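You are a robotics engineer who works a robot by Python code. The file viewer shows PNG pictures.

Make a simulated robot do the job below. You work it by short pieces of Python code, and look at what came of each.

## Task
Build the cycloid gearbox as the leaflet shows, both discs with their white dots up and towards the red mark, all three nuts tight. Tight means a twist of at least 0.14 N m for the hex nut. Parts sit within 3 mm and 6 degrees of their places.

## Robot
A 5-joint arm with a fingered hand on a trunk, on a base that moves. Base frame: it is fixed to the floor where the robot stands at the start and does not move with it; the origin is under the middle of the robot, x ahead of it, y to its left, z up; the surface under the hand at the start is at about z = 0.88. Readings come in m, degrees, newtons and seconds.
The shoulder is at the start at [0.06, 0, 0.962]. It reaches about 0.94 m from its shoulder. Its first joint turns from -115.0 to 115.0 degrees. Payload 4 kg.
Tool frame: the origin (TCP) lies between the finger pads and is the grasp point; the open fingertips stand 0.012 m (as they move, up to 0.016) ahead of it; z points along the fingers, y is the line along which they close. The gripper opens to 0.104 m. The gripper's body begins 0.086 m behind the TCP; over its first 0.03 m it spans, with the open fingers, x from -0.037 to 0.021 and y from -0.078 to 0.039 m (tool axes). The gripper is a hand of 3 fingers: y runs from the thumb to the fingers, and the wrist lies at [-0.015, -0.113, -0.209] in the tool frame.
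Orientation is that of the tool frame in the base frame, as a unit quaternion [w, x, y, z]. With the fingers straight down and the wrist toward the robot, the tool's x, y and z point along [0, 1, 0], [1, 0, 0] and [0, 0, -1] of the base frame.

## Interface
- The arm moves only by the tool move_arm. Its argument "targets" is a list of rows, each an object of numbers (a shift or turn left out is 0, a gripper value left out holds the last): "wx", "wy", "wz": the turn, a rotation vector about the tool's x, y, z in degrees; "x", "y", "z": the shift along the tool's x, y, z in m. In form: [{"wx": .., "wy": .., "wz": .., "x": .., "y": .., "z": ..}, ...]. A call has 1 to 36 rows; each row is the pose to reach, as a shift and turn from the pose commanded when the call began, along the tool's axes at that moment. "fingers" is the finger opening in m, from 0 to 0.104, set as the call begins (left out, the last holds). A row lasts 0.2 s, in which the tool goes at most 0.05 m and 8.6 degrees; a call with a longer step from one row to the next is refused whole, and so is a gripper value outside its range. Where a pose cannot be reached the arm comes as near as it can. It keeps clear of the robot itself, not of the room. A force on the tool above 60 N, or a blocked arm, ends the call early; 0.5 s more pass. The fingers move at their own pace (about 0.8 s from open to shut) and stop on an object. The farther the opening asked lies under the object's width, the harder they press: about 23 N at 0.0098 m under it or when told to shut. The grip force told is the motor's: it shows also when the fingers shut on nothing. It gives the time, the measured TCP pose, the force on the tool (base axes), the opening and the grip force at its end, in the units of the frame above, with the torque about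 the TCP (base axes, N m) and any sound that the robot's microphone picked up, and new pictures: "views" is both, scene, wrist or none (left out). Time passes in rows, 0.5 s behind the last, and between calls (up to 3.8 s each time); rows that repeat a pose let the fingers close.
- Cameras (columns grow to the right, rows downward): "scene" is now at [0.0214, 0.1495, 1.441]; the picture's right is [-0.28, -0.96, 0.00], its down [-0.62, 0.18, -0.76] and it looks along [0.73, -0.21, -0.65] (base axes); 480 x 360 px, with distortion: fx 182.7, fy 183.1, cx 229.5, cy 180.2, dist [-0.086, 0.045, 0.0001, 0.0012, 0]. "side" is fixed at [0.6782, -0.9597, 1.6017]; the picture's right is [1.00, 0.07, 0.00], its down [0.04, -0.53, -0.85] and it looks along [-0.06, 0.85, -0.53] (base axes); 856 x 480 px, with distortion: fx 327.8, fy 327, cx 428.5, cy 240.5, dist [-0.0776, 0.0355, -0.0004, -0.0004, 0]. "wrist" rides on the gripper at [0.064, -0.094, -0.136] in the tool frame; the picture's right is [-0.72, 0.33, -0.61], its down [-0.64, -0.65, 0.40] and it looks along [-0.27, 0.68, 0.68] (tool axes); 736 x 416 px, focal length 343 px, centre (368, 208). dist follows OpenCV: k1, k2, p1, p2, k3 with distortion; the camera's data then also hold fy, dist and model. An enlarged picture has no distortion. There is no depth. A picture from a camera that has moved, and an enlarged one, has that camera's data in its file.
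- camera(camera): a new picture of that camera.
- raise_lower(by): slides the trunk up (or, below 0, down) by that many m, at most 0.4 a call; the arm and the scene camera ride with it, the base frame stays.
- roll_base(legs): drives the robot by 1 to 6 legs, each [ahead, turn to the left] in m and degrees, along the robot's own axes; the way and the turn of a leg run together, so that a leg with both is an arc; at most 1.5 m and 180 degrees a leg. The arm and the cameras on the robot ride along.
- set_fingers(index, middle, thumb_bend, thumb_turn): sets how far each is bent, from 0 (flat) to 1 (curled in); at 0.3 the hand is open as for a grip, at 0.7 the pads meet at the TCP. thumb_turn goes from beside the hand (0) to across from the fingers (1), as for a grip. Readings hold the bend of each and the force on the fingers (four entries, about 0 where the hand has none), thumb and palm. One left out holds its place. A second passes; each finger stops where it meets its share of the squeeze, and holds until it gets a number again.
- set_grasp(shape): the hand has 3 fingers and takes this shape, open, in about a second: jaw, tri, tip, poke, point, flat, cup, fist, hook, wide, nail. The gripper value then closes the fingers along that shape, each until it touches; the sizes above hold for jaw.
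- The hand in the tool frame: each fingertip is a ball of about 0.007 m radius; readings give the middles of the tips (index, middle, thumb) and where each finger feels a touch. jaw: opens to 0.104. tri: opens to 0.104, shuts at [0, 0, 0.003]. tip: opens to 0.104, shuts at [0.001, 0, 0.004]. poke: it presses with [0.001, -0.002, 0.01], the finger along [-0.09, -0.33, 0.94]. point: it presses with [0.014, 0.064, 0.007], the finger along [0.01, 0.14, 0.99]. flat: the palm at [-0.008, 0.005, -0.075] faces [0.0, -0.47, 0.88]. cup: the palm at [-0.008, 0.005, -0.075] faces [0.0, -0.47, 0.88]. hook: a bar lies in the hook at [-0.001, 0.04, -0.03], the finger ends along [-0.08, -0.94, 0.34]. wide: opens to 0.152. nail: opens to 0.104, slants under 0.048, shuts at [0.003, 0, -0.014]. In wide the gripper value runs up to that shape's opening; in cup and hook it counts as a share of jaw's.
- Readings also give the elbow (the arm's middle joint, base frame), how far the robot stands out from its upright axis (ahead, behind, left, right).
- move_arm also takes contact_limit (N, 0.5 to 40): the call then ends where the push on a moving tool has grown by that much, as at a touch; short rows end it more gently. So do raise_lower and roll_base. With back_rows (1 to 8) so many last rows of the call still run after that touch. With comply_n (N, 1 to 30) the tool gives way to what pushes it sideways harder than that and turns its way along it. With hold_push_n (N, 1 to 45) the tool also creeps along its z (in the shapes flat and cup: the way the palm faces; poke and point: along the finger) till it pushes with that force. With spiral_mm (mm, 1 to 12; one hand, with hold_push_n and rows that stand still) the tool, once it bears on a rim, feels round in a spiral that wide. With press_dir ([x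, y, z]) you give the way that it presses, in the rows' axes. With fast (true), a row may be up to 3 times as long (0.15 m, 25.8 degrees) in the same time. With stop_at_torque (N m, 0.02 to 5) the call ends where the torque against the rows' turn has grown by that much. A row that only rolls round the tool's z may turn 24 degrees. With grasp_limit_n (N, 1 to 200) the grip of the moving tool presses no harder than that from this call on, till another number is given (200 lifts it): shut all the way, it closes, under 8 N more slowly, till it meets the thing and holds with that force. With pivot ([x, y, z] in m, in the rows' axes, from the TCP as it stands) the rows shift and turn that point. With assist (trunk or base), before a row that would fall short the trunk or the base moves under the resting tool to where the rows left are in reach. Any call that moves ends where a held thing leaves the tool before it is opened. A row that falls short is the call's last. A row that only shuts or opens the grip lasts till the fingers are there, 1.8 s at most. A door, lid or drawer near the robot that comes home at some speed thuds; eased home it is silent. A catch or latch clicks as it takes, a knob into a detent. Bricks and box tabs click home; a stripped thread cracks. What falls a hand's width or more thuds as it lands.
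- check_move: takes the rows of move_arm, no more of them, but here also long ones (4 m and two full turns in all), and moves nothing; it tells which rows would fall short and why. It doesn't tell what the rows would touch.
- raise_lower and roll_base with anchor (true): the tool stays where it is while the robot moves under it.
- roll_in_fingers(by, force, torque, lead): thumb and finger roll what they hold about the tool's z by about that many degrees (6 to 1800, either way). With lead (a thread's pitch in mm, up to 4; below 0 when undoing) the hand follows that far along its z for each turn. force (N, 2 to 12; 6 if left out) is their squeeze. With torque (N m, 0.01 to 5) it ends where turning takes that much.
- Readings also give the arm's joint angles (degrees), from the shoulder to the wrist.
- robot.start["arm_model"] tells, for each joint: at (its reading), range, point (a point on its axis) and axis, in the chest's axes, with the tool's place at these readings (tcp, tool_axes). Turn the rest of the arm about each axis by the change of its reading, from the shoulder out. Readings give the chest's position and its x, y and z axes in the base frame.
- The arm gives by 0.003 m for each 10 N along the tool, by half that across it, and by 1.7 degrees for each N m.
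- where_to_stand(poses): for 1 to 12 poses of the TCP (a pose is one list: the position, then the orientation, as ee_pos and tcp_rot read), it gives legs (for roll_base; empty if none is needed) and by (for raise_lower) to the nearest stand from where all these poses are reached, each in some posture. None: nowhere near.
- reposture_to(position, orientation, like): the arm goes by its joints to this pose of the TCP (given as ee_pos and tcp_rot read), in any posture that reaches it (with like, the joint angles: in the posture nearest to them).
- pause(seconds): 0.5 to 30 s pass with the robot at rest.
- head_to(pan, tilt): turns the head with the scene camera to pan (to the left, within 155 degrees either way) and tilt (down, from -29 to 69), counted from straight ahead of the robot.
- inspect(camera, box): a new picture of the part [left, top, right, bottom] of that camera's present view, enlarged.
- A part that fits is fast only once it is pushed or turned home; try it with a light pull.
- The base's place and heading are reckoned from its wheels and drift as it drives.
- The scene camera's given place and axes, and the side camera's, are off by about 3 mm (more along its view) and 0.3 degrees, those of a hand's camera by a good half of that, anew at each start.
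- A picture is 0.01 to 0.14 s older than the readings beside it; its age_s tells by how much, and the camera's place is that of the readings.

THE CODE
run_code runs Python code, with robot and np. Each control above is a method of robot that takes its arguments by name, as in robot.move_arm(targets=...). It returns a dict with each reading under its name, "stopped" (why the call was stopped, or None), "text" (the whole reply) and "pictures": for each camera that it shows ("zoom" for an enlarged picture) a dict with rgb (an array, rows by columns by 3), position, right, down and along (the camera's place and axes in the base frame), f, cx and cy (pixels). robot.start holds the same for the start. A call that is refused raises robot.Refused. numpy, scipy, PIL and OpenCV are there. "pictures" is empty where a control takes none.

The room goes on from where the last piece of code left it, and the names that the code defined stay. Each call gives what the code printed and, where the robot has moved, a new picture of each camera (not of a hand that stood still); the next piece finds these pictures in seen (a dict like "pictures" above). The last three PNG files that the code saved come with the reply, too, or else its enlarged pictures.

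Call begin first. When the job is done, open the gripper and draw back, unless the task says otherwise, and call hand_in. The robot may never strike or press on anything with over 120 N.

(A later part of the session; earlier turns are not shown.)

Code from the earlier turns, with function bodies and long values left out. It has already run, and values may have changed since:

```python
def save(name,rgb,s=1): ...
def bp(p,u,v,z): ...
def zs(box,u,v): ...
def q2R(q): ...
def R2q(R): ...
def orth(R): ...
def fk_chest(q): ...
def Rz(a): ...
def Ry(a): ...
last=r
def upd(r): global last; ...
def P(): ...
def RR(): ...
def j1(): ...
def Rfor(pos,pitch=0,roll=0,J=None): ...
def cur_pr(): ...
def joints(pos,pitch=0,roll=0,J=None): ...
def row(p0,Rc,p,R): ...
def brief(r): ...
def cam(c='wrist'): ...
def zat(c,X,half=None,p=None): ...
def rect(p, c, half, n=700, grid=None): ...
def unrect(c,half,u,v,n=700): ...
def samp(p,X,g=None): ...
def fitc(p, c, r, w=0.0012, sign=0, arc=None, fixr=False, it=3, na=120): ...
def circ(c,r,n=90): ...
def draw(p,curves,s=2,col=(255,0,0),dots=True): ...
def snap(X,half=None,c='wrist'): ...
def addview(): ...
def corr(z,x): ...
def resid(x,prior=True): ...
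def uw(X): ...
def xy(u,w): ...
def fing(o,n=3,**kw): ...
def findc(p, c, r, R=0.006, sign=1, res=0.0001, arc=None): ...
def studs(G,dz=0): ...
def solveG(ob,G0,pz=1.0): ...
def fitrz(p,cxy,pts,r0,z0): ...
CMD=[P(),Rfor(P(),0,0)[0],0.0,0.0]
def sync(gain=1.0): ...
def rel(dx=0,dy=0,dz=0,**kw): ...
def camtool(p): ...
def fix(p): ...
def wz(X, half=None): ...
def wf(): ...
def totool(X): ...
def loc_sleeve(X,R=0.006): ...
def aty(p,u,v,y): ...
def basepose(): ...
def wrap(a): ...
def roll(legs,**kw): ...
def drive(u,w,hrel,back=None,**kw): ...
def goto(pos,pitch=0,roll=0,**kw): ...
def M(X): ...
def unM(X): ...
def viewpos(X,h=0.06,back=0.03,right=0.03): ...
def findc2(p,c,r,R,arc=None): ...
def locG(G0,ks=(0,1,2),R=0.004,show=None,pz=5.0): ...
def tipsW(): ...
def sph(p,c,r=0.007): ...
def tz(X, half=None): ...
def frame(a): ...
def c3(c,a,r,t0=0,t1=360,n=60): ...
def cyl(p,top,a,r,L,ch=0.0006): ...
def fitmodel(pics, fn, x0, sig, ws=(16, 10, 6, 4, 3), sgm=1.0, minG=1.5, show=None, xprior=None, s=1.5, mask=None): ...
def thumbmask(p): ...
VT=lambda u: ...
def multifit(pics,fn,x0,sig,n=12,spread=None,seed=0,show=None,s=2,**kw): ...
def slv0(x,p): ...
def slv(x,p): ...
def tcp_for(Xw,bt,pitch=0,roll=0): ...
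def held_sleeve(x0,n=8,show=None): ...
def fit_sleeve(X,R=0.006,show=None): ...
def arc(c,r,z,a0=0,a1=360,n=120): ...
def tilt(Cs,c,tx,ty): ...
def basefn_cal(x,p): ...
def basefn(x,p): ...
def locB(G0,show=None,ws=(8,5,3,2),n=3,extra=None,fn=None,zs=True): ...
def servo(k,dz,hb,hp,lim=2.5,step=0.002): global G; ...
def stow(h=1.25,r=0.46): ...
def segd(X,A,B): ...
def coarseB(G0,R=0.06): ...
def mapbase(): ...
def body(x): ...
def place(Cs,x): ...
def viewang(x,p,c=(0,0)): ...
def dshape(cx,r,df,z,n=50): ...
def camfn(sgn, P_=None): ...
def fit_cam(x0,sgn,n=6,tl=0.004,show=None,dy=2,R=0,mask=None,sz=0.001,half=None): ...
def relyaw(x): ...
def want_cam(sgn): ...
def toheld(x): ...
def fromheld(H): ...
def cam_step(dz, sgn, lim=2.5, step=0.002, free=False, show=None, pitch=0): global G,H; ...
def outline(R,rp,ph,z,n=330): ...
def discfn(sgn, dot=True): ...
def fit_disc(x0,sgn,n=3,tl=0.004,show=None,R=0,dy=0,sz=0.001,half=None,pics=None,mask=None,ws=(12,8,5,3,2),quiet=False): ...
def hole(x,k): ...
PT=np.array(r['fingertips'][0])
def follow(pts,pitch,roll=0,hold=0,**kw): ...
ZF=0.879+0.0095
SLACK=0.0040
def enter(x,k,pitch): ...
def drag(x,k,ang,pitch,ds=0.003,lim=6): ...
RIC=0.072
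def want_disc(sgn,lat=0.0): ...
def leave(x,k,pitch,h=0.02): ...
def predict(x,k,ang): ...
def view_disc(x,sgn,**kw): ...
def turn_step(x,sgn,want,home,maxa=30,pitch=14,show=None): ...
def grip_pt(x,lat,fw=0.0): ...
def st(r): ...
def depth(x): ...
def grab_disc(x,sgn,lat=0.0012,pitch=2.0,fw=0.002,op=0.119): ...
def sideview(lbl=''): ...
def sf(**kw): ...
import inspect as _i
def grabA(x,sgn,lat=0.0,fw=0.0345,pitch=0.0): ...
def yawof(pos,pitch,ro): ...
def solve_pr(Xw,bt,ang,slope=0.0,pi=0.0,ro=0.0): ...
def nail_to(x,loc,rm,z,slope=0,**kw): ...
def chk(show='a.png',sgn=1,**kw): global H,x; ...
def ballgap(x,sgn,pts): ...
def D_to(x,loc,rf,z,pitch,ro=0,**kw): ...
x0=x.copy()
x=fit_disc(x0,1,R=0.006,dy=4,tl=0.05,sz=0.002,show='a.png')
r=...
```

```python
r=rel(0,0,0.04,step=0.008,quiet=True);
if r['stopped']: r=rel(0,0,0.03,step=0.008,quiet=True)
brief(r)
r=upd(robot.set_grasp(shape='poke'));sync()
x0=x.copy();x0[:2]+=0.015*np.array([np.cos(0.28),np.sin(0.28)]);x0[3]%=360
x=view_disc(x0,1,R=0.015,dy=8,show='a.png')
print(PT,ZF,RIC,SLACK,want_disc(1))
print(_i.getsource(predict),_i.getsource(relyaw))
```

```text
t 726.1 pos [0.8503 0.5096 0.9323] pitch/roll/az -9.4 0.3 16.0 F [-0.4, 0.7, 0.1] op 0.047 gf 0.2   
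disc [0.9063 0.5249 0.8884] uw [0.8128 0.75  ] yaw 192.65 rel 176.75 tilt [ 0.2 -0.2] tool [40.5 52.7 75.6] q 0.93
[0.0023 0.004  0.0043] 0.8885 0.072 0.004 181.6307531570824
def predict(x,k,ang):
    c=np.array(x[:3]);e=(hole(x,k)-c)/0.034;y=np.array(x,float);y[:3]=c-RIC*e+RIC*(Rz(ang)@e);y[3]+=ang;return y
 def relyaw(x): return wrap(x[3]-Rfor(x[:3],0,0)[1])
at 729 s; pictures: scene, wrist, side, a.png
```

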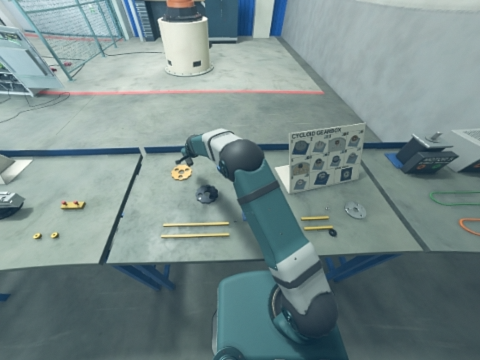

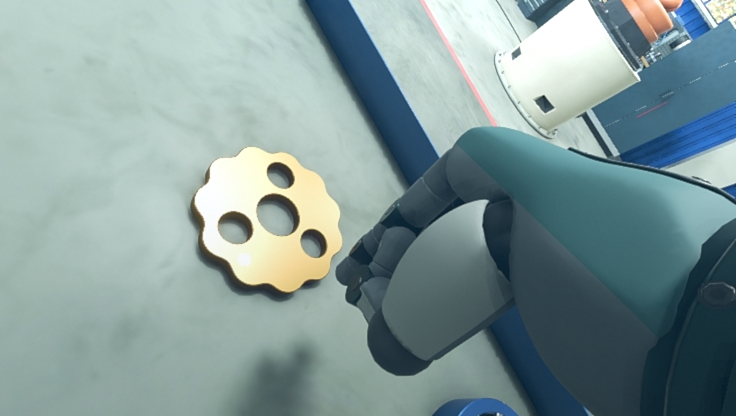

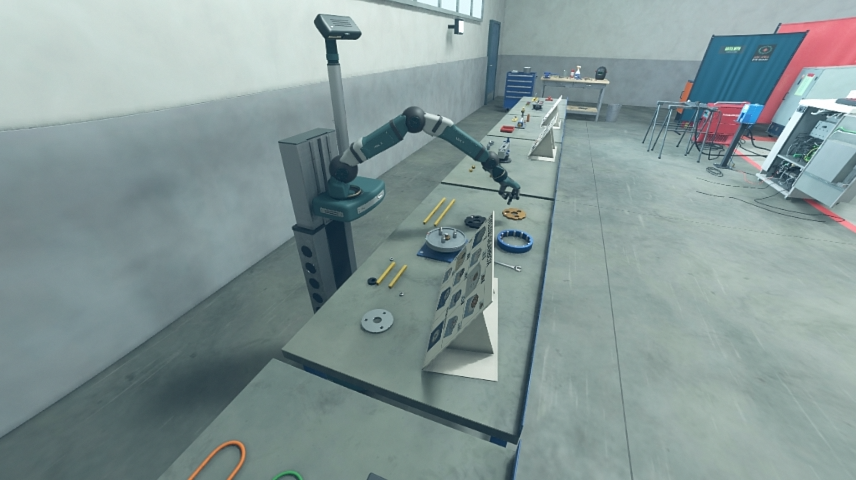

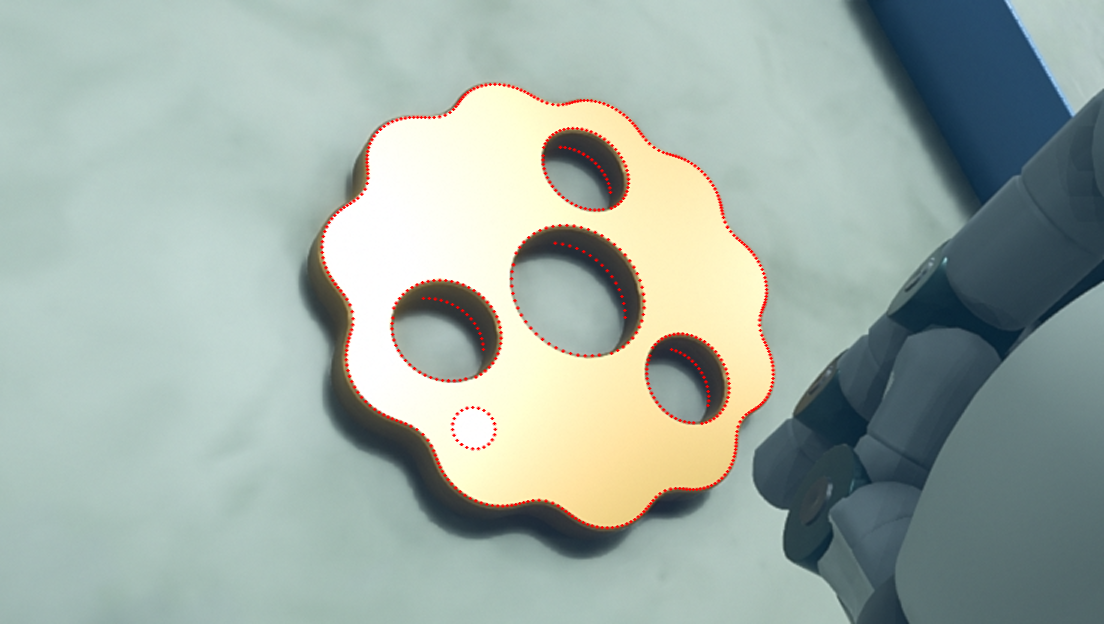

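```python
def slide(x,sgn,tgt,pitch=14,lim=7,show=None):
    c=np.array(x[:3]);d=np.array(tgt[:2])-c[:2];L=np.linalg.norm(d);e=np.r_[d/L,0]
    goto(tcp_for([c[0],c[1],ZF+0.03],PT,pitch),pitch,quiet=True,hold=1,gain=0)
    x=fit_disc(x,sgn,R=0.004,quiet=True);c=np.array(x[:3])
    goto(tcp_for([c[0],c[1],ZF+0.012],PT,pitch),pitch,step=0.01,quiet=True,gain=0)
    r=goto(tcp_for([c[0],c[1],ZF],PT,pitch),pitch,step=0.002,contact_limit=2.5,gain=0,quiet=True);assert not r['stopped']
    f=c+e*(L+0.0095);f[2]=ZF
    r=goto(tcp_for(f,PT,pitch),pitch,step=0.004,contact_limit=lim,gain=0,hold=2);print(r.get('mean force'),r.get('touch'))
    f=f-e*0.007;goto(tcp_for(f,PT,pitch),pitch,step=0.004,quiet=True,gain=0);f[2]+=0.02;goto(tcp_for(f,PT,pitch),pitch,step=0.006,quiet=True,gain=0)
    y=np.array(x,float);y[:3]=c+e*L;return view_disc(y,sgn,R=0.01,dy=12,show=show)
J=j1();e=(x[:2]-J[:2]);e/=np.linalg.norm(e)
x=slide(x,1,x[:2]-0.06*e,show='a.png')
x=turn_step(x,1,181.6,np.array([0.75,0.72]),show='b.png')
```

```text
t 736.9 pos [0.8362 0.5009 0.8934] pitch/roll/az 14.0 -0.1 15.6 F [1.52, 1.3, 0.54] op 0.0 gf 0.0   
[1.52, 1.3, 0.54] [[0.0031, -0.0079, 0.0035], None, None]
disc [0.849  0.5083 0.8883] uw [0.7618 0.719 ] yaw 191.32 rel 175.45 tilt [ 0.1 -0.1] tool [43.  40.9 74.8] q 0.90
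need 6.2 hole 2 ang 6.8 -> [0.7544 0.7233]
t 743.6 pos [0.8677 0.5278 0.8943] pitch/roll/az 14.3 -0.1 16.9 F [-0.4, -0.2, 0.4] op 0.0 gf 0.1   
F [1.49, -1.11, -0.51] [1.8, 0.1, 0.0, 0.0, 0.1, 0.1] [[0.0063, -0.0015, 0.0043], None, None]
disc [0.8398 0.5135 0.8883] uw [0.7516 0.7217] yaw 198.21 rel 181.71 tilt [0.1 0.1] tool [41.3 39.7 74.4] q 0.87
at 749 s; pictures: scene, wrist, side, a.png, b.png
```

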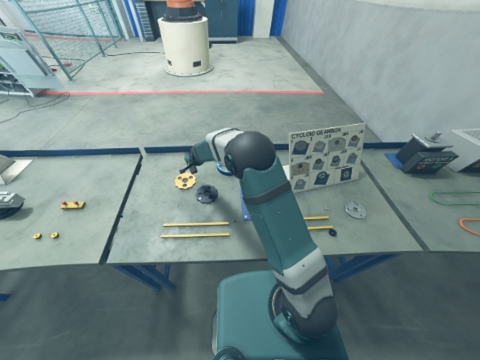

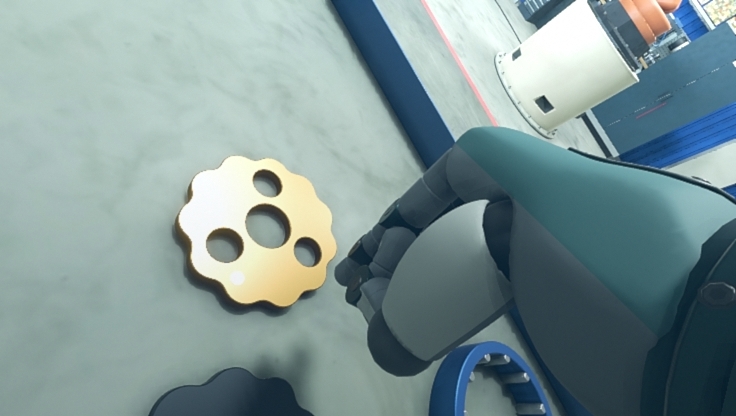

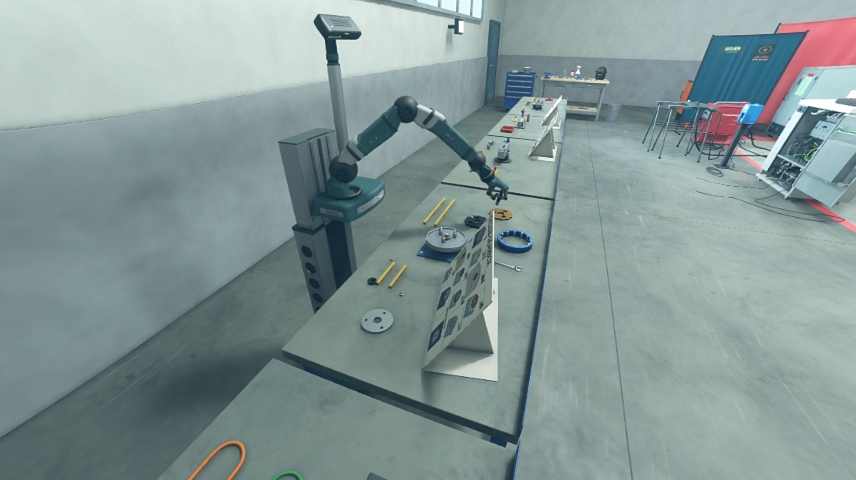

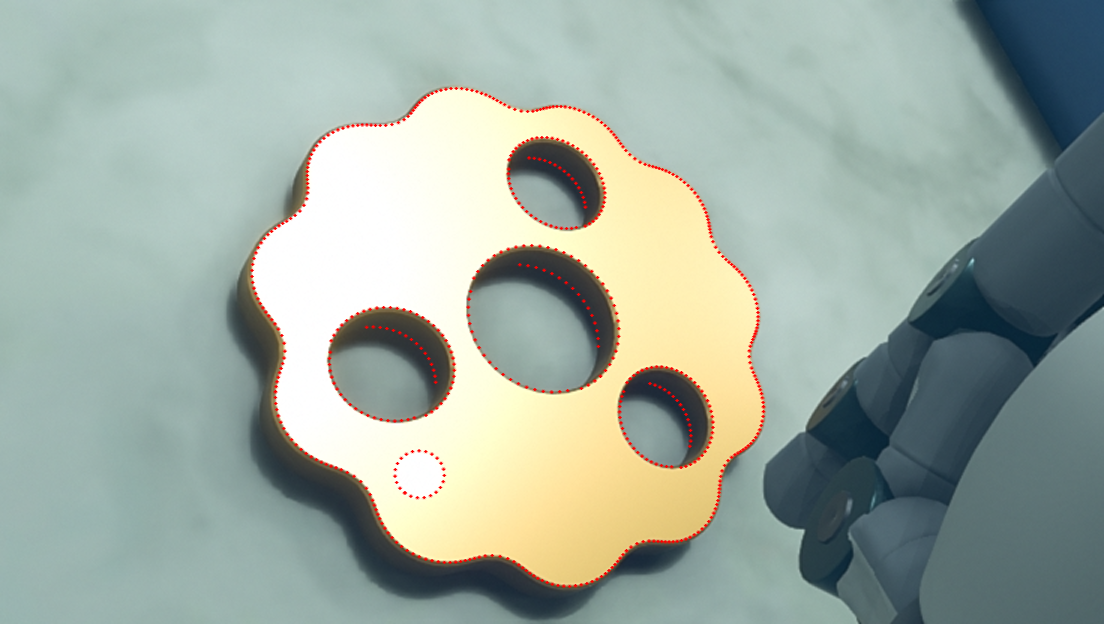

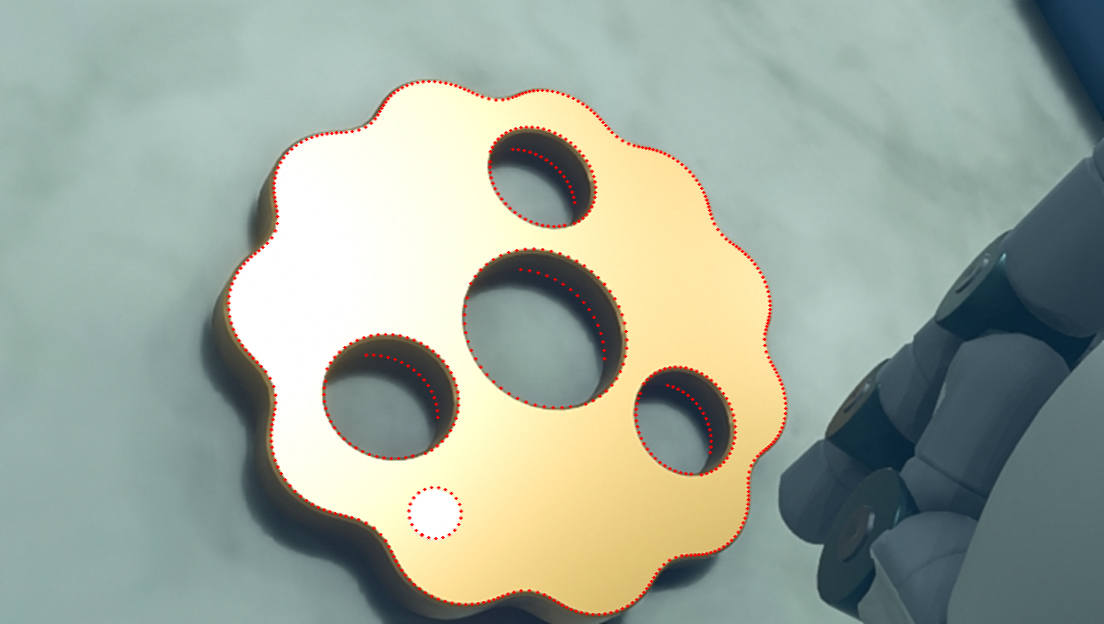

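```python
r=upd(robot.set_grasp(shape='nail'));r=fing(0.042,6,grasp_limit_n=200);print(r['fingertips']);sync()
def touchd(x):
    R_,t_=body(x);tc=last.get('touch') or []
    return [None if t is None else (R_.T@((CMD[0]+CMD[1]@np.array(t))-t_)*1e3).round(1).tolist() for t in tc]
def nail_down(x,sgn,loc,slope,rm=0.0345):
    nail_to(x,loc,rm,0.91,slope,hold=2,step=0.01,quiet=True)
    x=fit_disc(x,sgn,R=0.004)
    nail_to(x,loc,rm,0.896,slope,hold=2,step=0.004,quiet=True)
    x=fit_disc(x,sgn,R=0.003)
    r=nail_to(x,loc,rm,0.888,slope,step=0.002,contact_limit=2.5,quiet=True);assert not r['stopped'],r['text']
    x=fit_disc(x,sgn,R=0.003)
    r=nail_to(x,loc,rm,0.876,slope,step=0.0012,contact_limit=3);r=upd(robot.pause(seconds=0.5));st(r)
    x=fit_disc(x,sgn,R=0.003,show='a.png');print(depth(x),touchd(x));return x
x=nail_down(x,1,188.2,-6)
```

```text
[[0.0009, 0.0278, -0.0133], [-0.0088, -0.0043, -0.0466], [0.0014, -0.0283, -0.0148]]
disc [0.8421 0.5145 0.8914] uw [0.7535 0.7233] yaw 198.13 rel 181.60 tilt [ 0.1 -0.1] tool [  4.2 -29.9  15.8] q 0.60
disc [0.8415 0.5139 0.8906] uw [0.7532 0.7225] yaw 198.06 rel 181.57 tilt [ 0.2 -0.2] tool [  2.6 -34.5   3.1] q 0.53
disc [0.8417 0.5131 0.8905] uw [0.7535 0.7218] yaw 198.02 rel 181.60 tilt [ 0.2 -0.2] tool [  1.3 -34.8  -4.8] q 0.52
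t 759.2 pos [0.8718 0.5272 0.8773] pitch/roll/az -5.7 -11.2 17.4 F [-0.2, -0.5, 1.0] op 0.042 gf 0.1 STOP: stopped in row 7: the force on the tool changed by as much as was asked; the commanded pose now lies on the row's line, as far along as the tool got 
   F [-0.55, -0.23, 1.13] T [-0.02, -0.02, 0.02] z 0.8771 op 0.0419 gf 0.0 ff [1.4, 0.1, 0.0, 0.1, 0.0, 0.0] 
   tips [[0.0005, 0.0281, -0.0139], [-0.0088, -0.0043, -0.0466], [0.0014, -0.0283, -0.0148]] 
   touch [[0.0051, 0.0252, -0.0062], None, None]
disc [0.8414 0.5132 0.8898] uw [0.7532 0.7218] yaw 197.99 rel 181.56 tilt [ 0.2 -0.1] tool [  1.5 -35.4  -9. ] q 0.51
[1.9, -34.9, -5.0] [[-58.8, -11.8, -9.7], None, None]
at 760 s; pictures: scene, wrist, side, a.png
```

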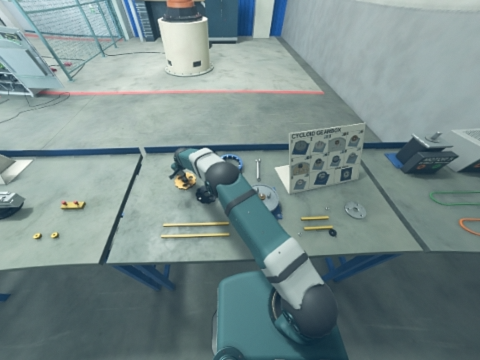

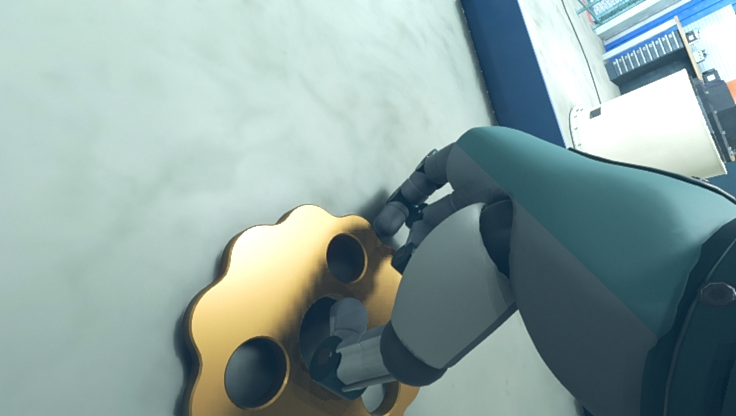

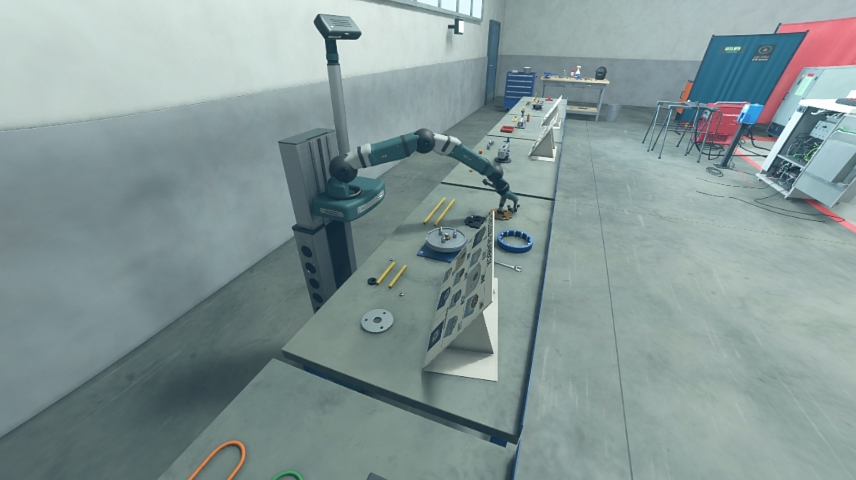

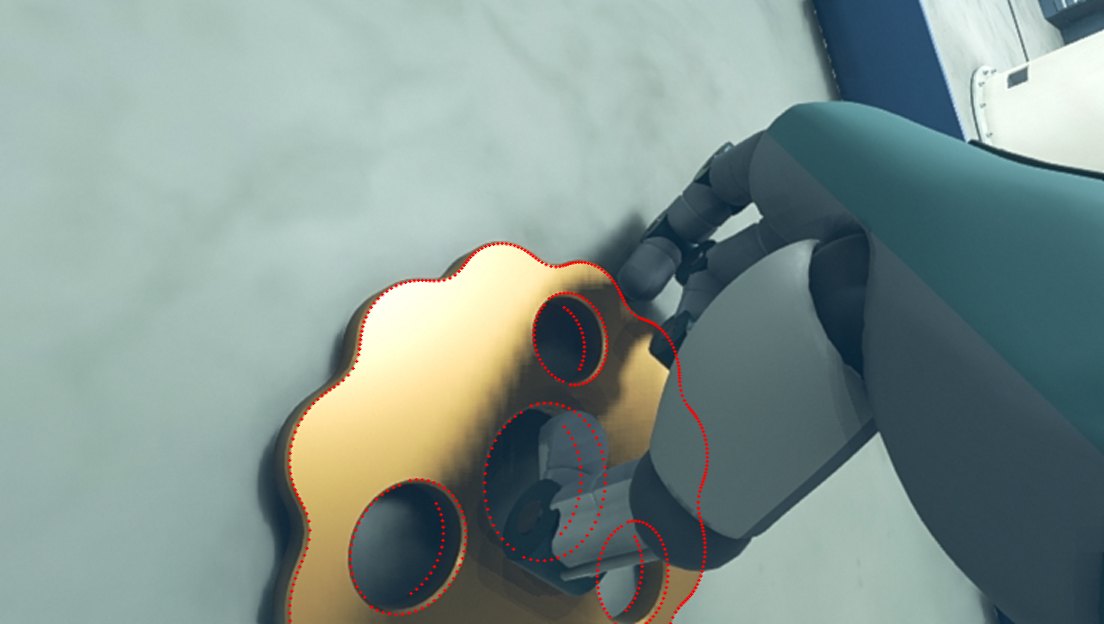

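```python
r=nail_to(x,188.2,0.0338,0.885,-4,step=0.002,hold=2,quiet=True)
x=fit_disc(x,1,R=0.003)
r=nail_to(x,188.2,0.0338,0.876,-4,step=0.001,contact_limit=3,quiet=True);r=upd(robot.pause(seconds=0.5));st(r)
r=fing(0.0,8,grasp_limit_n=4,hold_push_n=4);st(r);sync()
x=fit_disc(x,1,R=0.003);print(depth(x),touchd(x))
r=fing(0.0,6,grasp_limit_n=200);st(r)
x=fit_disc(x,1,R=0.003,tl=0.03,show='a.png');print(depth(x),touchd(x))
```

```text
disc [0.8416 0.5141 0.8896] uw [0.7531 0.7227] yaw 198.15 rel 181.65 tilt [ 0.3 -0.2] tool [  2.5 -33.5  -8.4] q 0.52
   F [0.14, -0.68, 0.68] T [0.02, -0.03, 0.01] z 0.8759 op 0.0423 gf 0.1 ff [1.2, 0.0, 0.1, 0.1, 0.0, 0.1] 
   tips [[0.0005, 0.0281, -0.0139], [-0.0088, -0.0043, -0.0466], [0.0014, -0.0283, -0.0148]] 
   touch [[0.0047, 0.0245, -0.0057], None, None]
   F [0.73, -0.19, 3.93] T [0.06, -0.01, 0.01] z 0.876 op 0.0341 gf 4.1 ff [6.5, 0.1, 0.1, 0.1, 3.6, 0.1] 
   tips [[0.002, 0.0236, -0.0135], [-0.0092, -0.0037, -0.0542], [0.001, -0.0261, -0.0147]] 
   touch [[0.0017, 0.0178, -0.008], None, [-0.0006, -0.0201, -0.0118]]
disc [0.8393 0.5135 0.8903] uw [0.7511 0.7216] yaw 198.06 rel 181.56 tilt [ 0.3 -0.2] tool [  1.5 -35.  -12. ] q 0.52
[3.2, -40.5, -2.0] [[-51.8, -7.1, -8.2], None, [-15.0, 0.0, -1.1]]
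   F [1.55, 0.24, 5.25] T [0.04, -0.02, 0.0] z 0.8758 op 0.031 gf 22.8 ff [21.5, 0.1, 0.1, 0.1, 20.3, 0.0] 
   tips [[0.0042, 0.0224, -0.0136], [-0.0084, -0.0033, -0.0574], [0.0022, -0.0252, -0.0149]] 
   touch [[0.0002, 0.0177, -0.0078], None, [-0.0011, -0.0202, -0.0072]]
disc [0.8389 0.5141 0.8896] uw [0.7506 0.722 ] yaw 198.17 rel 181.59 tilt [0.3 0. ] tool [  2.3 -35.  -11.4] q 0.52
[2.3, -44.4, -2.8] [[-52.2, -4.8, -7.3], None, [-14.9, 1.8, -4.9]]
at 767 s; pictures: scene, wrist, side, a.png
```

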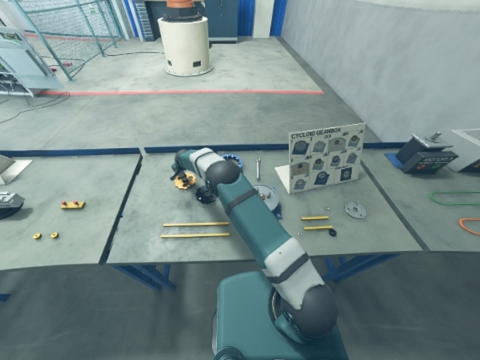

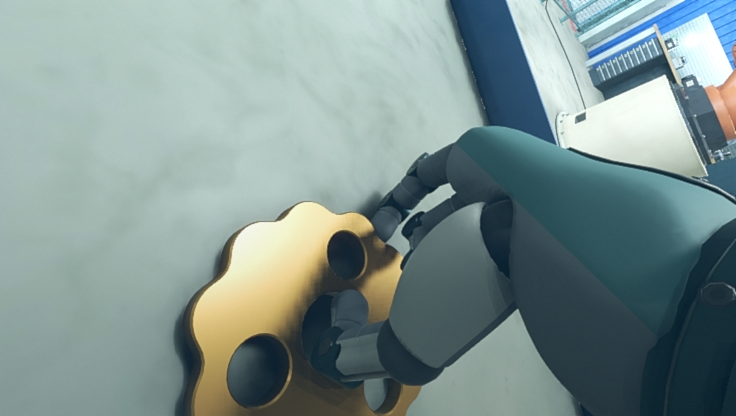

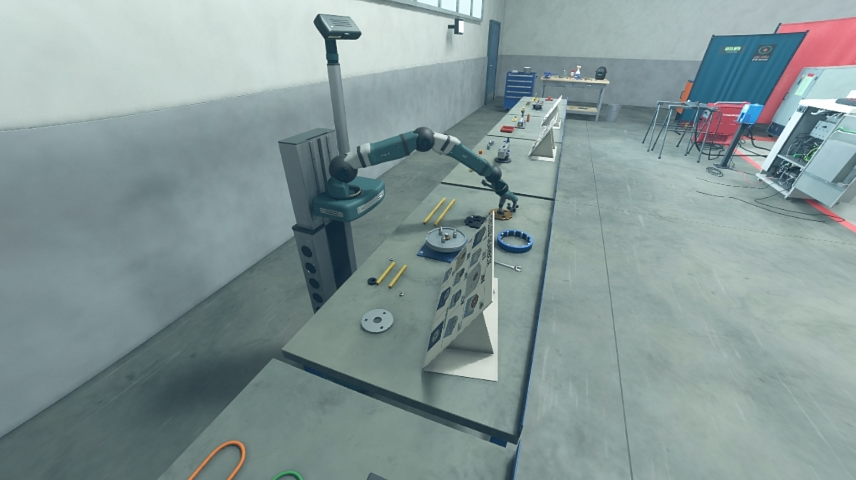

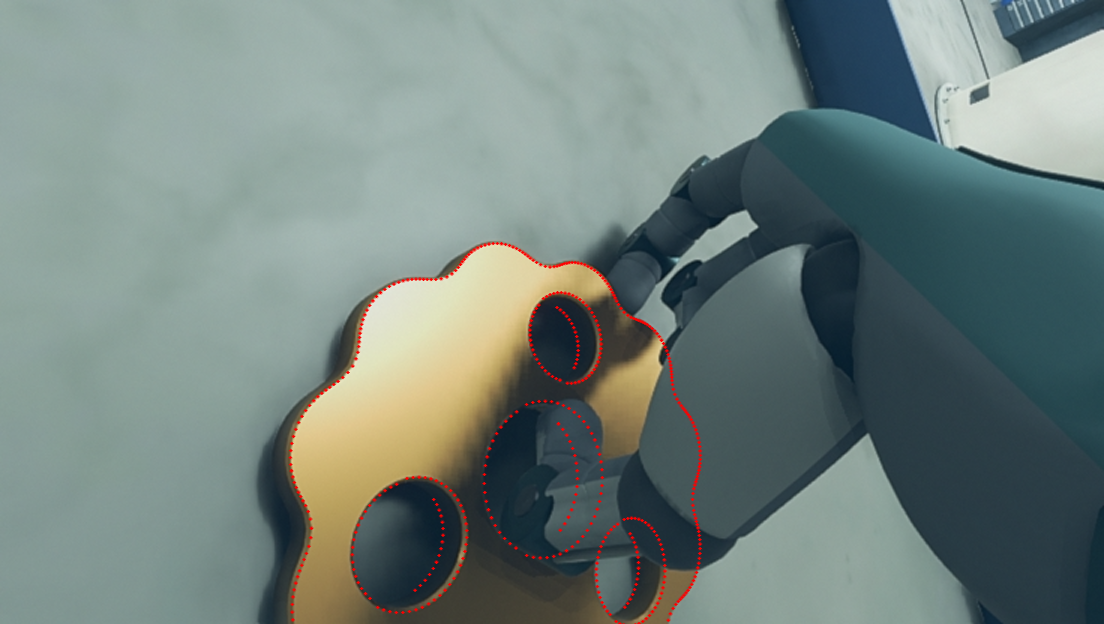

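```python
H=toheld(x)
def held(r): return (not r['stopped']) and r['opening']>0.02
for k in range(9):
    r=rel(0,0,0.002,step=0.0007,hold=3,quiet=True,gain=0)
    if not held(r): print(r['text']);break
    x=fit_disc(fromheld(H),1,R=0.003,sz=0.002,tl=0.05,show='a.png');H=toheld(x);print('   ',depth(x),touchd(x),r['mean force'],r['torque'],r['finger forces'])
```

```text
disc [0.839  0.514  0.8913] uw [0.7507 0.7219] yaw -161.68 rel 181.76 tilt [ 0.3 -0.1] tool [  2.2 -35.  -11. ] q 0.54
    [2.1, -44.7, -2.2] [[-51.6, -4.8, -6.8], None, [-15.4, -0.1, -3.7]] [1.81, -1.26, 2.89] [0.08, -0.04, -0.03] [20.4, 0.1, 0.0, 0.0, 19.7, 0.0]
disc [0.8388 0.5142 0.8928] uw [0.7504 0.7221] yaw -163.37 rel 180.06 tilt [ 0.4 -0.2] tool [  2.6 -35.1 -10.6] q 0.52
    [2.3, -46.4, -2.7] [[-52.9, -4.7, -6.5], None, [-15.6, 0.4, -4.6]] [-0.04, -0.8, -1.43] [0.01, 0.01, 0.1] [19.7, 0.0, 0.1, 0.0, 18.5, 0.1]
disc [0.8385 0.5143 0.8944] uw [0.7501 0.7222] yaw -164.36 rel 179.05 tilt [ 0.4 -0.6] tool [  2.8 -35.3 -10.1] q 0.55
    [2.3, -46.5, -3.0] [[-52.0, -4.0, -6.6], None, [-15.7, 1.1, -4.2]] [0.23, -0.24, -4.51] [0.06, -0.04, 0.03] [19.6, 0.1, 0.0, 0.0, 19.4, 0.0]
disc [0.838  0.5148 0.8956] uw [0.7495 0.7225] yaw -164.86 rel 178.40 tilt [ 0.5 -1.5] tool [  3.6 -35.4  -9.5] q 0.55
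    [2.4, -46.6, -3.3] [[-52.4, -3.4, -6.8], None, [-15.7, -0.5, -3.6]] [0.45, -0.21, -4.89] [0.07, -0.09, -0.02] [19.1, 0.0, 0.0, 0.0, 18.6, 0.1]
disc [0.8381 0.5144 0.8972] uw [0.7496 0.7221] yaw -164.52 rel 178.78 tilt [ 0.4 -2.1] tool [  3.3 -35.5  -9. ] q 0.56
    [2.5, -46.7, -3.6] [[-52.2, -4.9, -6.4], None, [-15.8, 0.4, -3.6]] [-0.32, 0.41, -5.43] [0.1, -0.12, 0.03] [19.2, 0.1, 0.0, 0.0, 19.7, 0.0]
!! short: [] [ 0.0013  0.0002 -0.006 ]
disc [0.8393 0.5144 0.8923] uw [0.7509 0.7224] yaw -164.24 rel 179.09 tilt [ 0.8 -3.1] tool [  3.1 -35.5  -8.1] q 0.56
    [2.5, -46.9, -4.3] [[-52.3, -4.2, -6.9], None, [-16.1, 0.3, -3.5]] [-0.17, 0.25, -5.72] [0.03, -0.12, 0.0] [19.2, 0.1, 0.0, 0.0, 19.6, 0.1]
disc [0.84   0.5125 0.8932] uw [0.752  0.7208] yaw -162.34 rel 181.14 tilt [ 1.1 -4.2] tool [  1.3 -35.7  -6.9] q 0.54
    [2.6, -47.2, -4.7] [[-52.5, -4.5, -7.4], None, [-15.1, -0.7, -2.8]] [-0.14, 0.11, -5.6] [0.08, -0.17, -0.03] [19.2, 0.1, 0.1, 0.0, 20.8, 0.1]
disc [0.84   0.5123 0.8943] uw [0.7521 0.7206] yaw -162.30 rel 181.21 tilt [ 0.4 -5.8] tool [  1.2 -35.7  -5.9] q 0.55
    [2.7, -47.1, -5.4] [[-52.3, -4.9, -6.7], None, [-15.5, -0.6, -2.0]] [0.23, 0.17, -6.35] [0.12, -0.18, 0.0] [19.9, 0.1, 0.0, 0.0, 20.8, 0.0]
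disc [0.84   0.5123 0.896 ] uw [0.7521 0.7206] yaw -162.20 rel 181.31 tilt [ 0.2 -6.3] tool [  1.2 -35.7  -5.7] q 0.54
    [2.8, -47.1, -5.6] [[-52.0, -5.0, -7.6], None, [-15.0, -1.3, -2.0]] [0.02, 0.12, -6.73] [0.11, -0.21, 0.0] [20.2, 0.0, 0.0, 0.1, 21.2, 0.0]
at 779 s; pictures: scene, wrist, side, a.png
```

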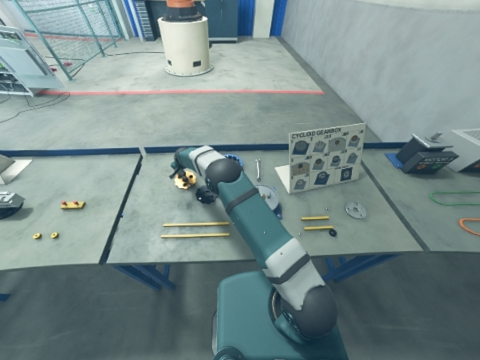

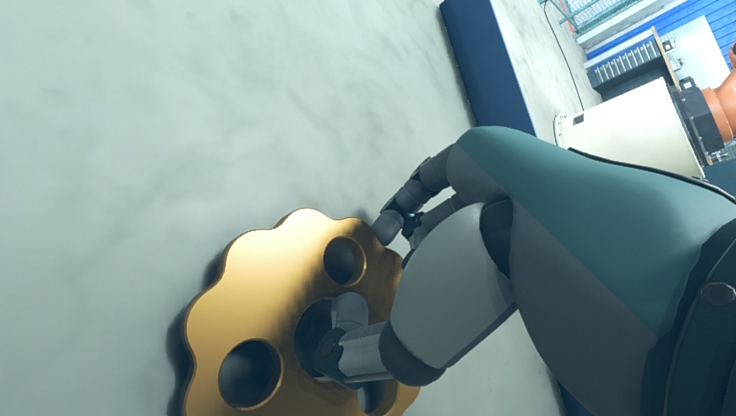

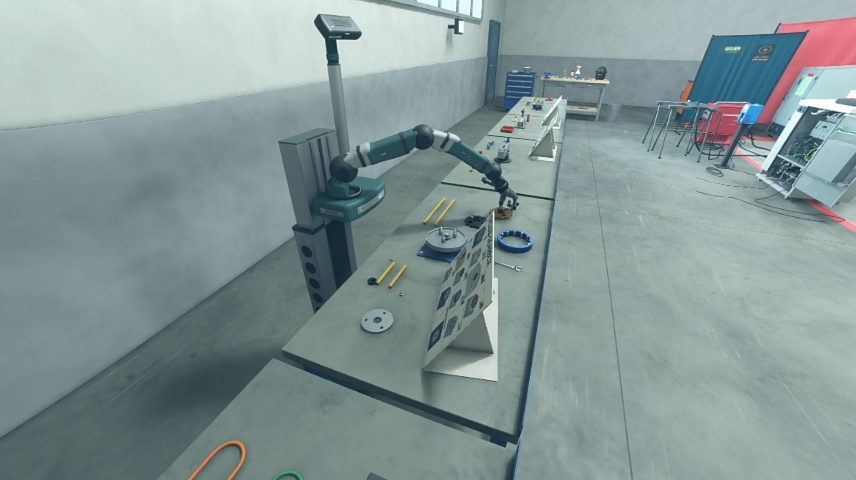

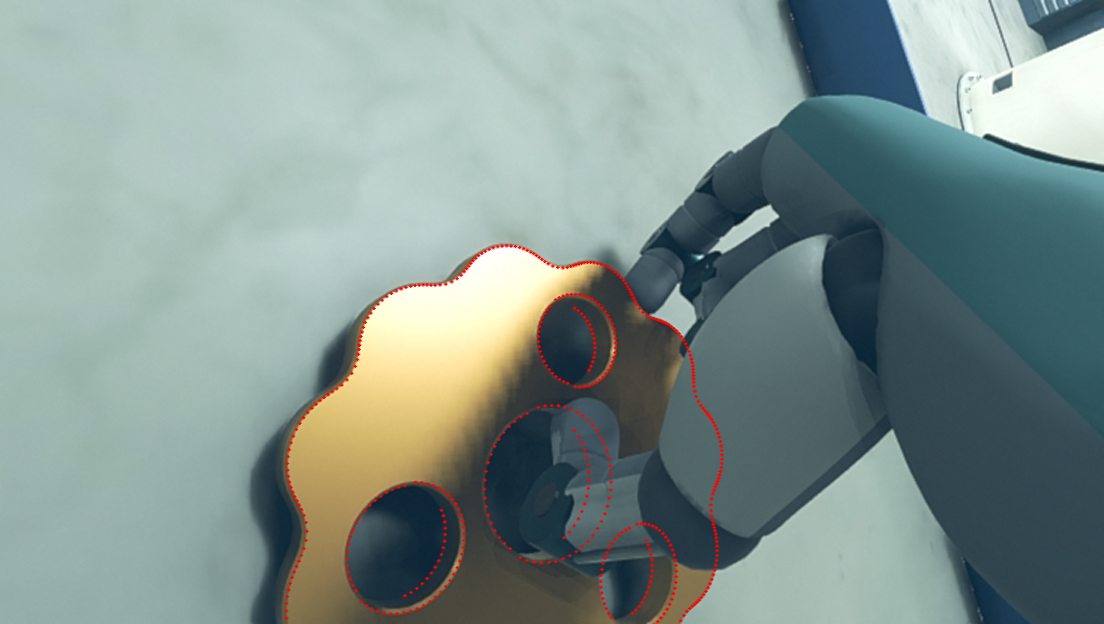

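```python
print(CMD[0],P())
r=goto([CMD[0][0],CMD[0][1],0.880],CMD[2],CMD[3],step=0.001,hold=3,gain=0);st(r)
r=fing(0.042,5);st(r);sync()
r=rel(0,0,0.03,step=0.005)
r=upd(robot.set_grasp(shape='poke'));sync()
x[2]=0.8896;x[4:]=0;x[3]%=360
x=view_disc(x,1,R=0.006,dy=4);xo=x.copy()
c=M(np.r_[xy(0.50,0.64),0.88]);print(c,joints(c+[0,0,0.15]))
goto([CMD[0][0],CMD[0][1],1.03],0,quiet=True)
goto(viewpos(c,0.15,0.05,0.06),0,hold=1)
p=wf();save('a.png',p['rgb'],2)
```

```text
[0.8724 0.5262 0.888 ] [0.8708 0.5254 0.8878]
t 781.5 pos [0.8715 0.526  0.8822] pitch/roll/az -3.8 -10.9 17.4 F [-0.16, 0.06, -4.8] op 0.0279 gf 22.9   
   F [-0.16, 0.06, -4.8] T [0.07, -0.09, -0.03] z 0.8822 op 0.0279 gf 22.9 ff [21.4, 0.1, 0.0, 0.0, 22.0, 0.0] 
   tips [[0.0009, 0.0233, -0.0108], [-0.0094, -0.0021, -0.0587], [-0.0005, -0.0244, -0.0143]] 
   touch [[-0.0011, 0.0188, -0.0071], None, [-0.002, -0.0187, -0.0076]]
   F [0.29, 0.06, -1.16] T [-0.02, 0.02, 0.04] z 0.8823 op 0.0416 gf 0.1 ff [0.0, 0.0, 0.0, 0.1, 0.0, 0.0] 
   tips [[0.0012, 0.0276, -0.0136], [-0.0088, -0.0043, -0.0466], [0.0012, -0.0292, -0.0153]] 
   touch None
t 785.2 pos [0.8708 0.5256 0.9138] pitch/roll/az -3.9 -11.1 17.3 F [0.9, -0.5, 0.4] op 0.0416 gf 0.0   
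disc [0.8409 0.5135 0.8886] uw [0.7526 0.722 ] yaw 198.66 rel 182.14 tilt [0.2 0.1] tool [43.6 43.6 76. ] q 0.87
[0.5757 0.4998 0.88  ] [ 24.4074   8.5707 131.9377   2.4916   0.    ]
t 791.9 pos [0.5537 0.4257 1.0293] pitch/roll/az -0.1 0.3 16.2 F [0.5, 0.6, -0.3] op 0.0 gf 0.1
at 792 s; pictures: scene, wrist, side, a.png
```

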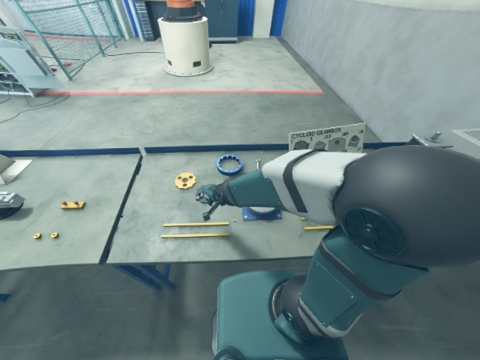

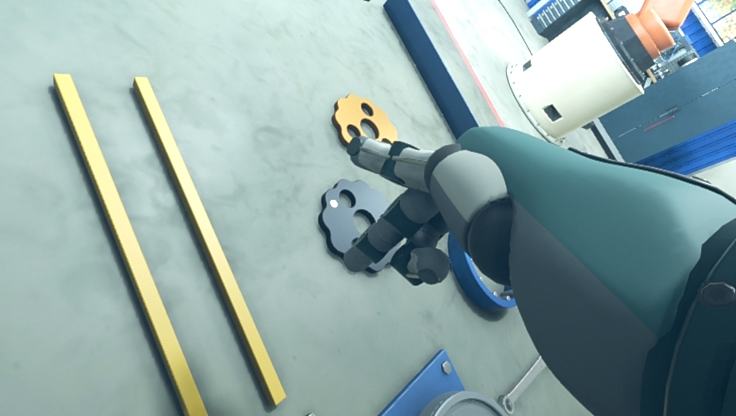

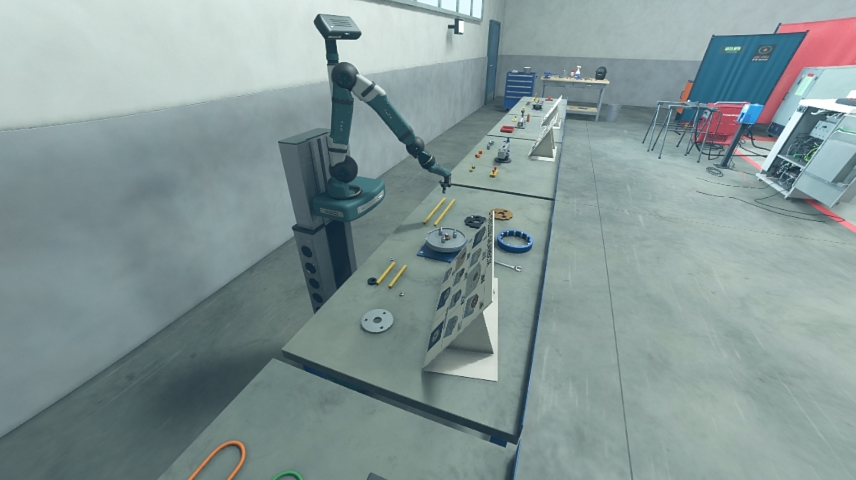

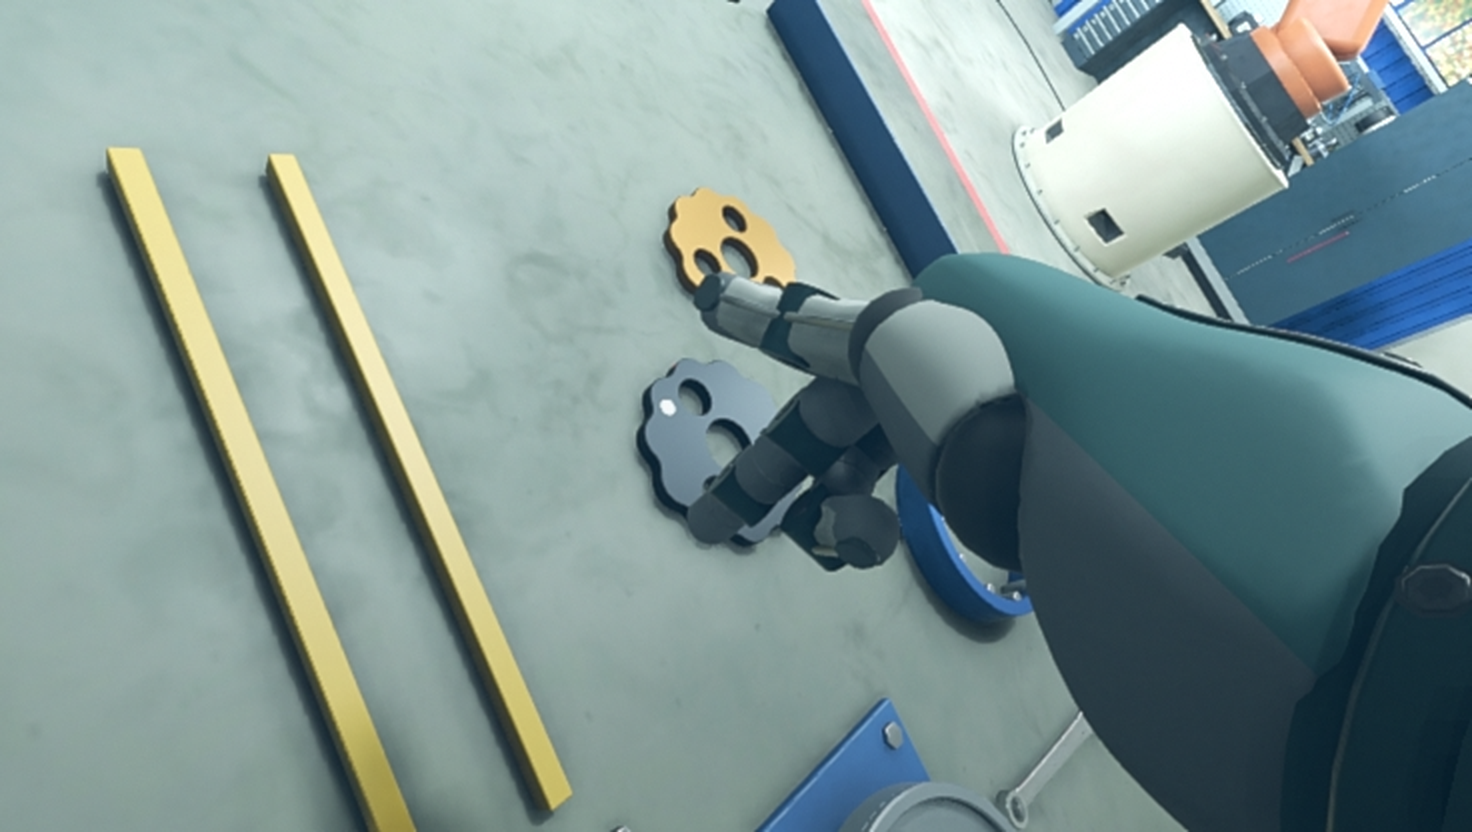

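```python
print(last['fingertips'],last['bend'],last['finger forces'])
for uv in [(135.5,77.5),(147,77),(275.5,405),(286,397),(54,74.5),(70,74.5),(193,415),(207,415)]:
    X=bp(p,uv,0.89);X=np.ravel(X);print(uv,X,uw(unM(X)))
r=upd(robot.set_grasp(shape='jaw'));print(r['fingertips'],r['bend'],r['finger forces'])
r=upd(robot.set_grasp(shape='poke'));print(r['fingertips'],r['bend'],r['finger forces'])
r=upd(robot.pause(seconds=1));print(r['fingertips'],r['bend'],r['finger forces'])
```

```text
[[0.0002, 0.0118, 0.0064], [-0.0093, -0.0044, -0.0475], [0.0357, 0.0383, -0.0295]] [0.6, 0.93, 0.0, 0.08] [0.1, 0.0, 0.0, 0.0, 0.0, 0.0]
Traceback (most recent call last):
  File "code110", line 4, in <module>
    X=bp(p,uv,0.89);X=np.ravel(X);print(uv,X,uw(unM(X)))
TypeError: bp() missing 1 required positional argument: 'z'
at 792 s; pictures: none, as the robot has not moved
```

```python
for uv in [(135.5,77.5),(147,77),(275.5,405),(286,397),(54,74.5),(70,74.5),(193,415),(207,415)]:
    X=np.ravel(bp(p,uv[0],uv[1],0.89));print(uv,X,uw(unM(X)))
r=upd(robot.set_grasp(shape='jaw'));print(r['fingertips'],r['bend'],r['finger forces'])
r=upd(robot.set_grasp(shape='poke'));print(r['fingertips'],r['bend'],r['finger forces'])
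r=upd(robot.pause(seconds=1));print(r['fingertips'],r['bend'],r['finger forces'])
```

```text
(135.5, 77.5) [0.6095 0.6479 0.89  ] [0.4943 0.7918]
(147, 77) [0.6185 0.6465 0.89  ] [0.5034 0.7928]
(275.5, 405) [0.5321 0.3673 0.89  ] [0.4923 0.5008]
(286, 397) [0.5413 0.3648 0.89  ] [0.5018 0.5007]
(54, 74.5) [0.5582 0.6614 0.89  ] [0.4413 0.7916]
(70, 74.5) [0.5675 0.6596 0.89  ] [0.4507 0.7922]
(193, 415) [0.4908 0.4064 0.89  ] [0.4422 0.5278]
(207, 415) [0.4964 0.3997 0.89  ] [0.4494 0.5228]
[[0.0017, 0.0546, 0.0046], [-0.0106, 0.0557, 0.0051], [0.0379, 0.0409, -0.0342]] [0.33, 0.32, 0.0, 0.0] [0.0, 0.1, 0.0, 0.0, 0.0, 0.0]
[[0.0013, 0.0055, 0.0047], [-0.0089, -0.0029, -0.0444], [0.0117, 0.0005, -0.038]] [0.67, 0.91, 1.0, 0.92] [0.0, 0.1, 0.1, 0.1, 0.1, 0.1]
[[0.002, 0.0015, 0.0026], [-0.0087, -0.004, -0.0464], [0.0067, -0.0027, -0.0414]] [0.71, 0.93, 1.0, 1.0] [0.0, 0.0, 0.1, 0.0, 0.0, 0.0]
at 796 s; pictures: scene, wrist, side
```

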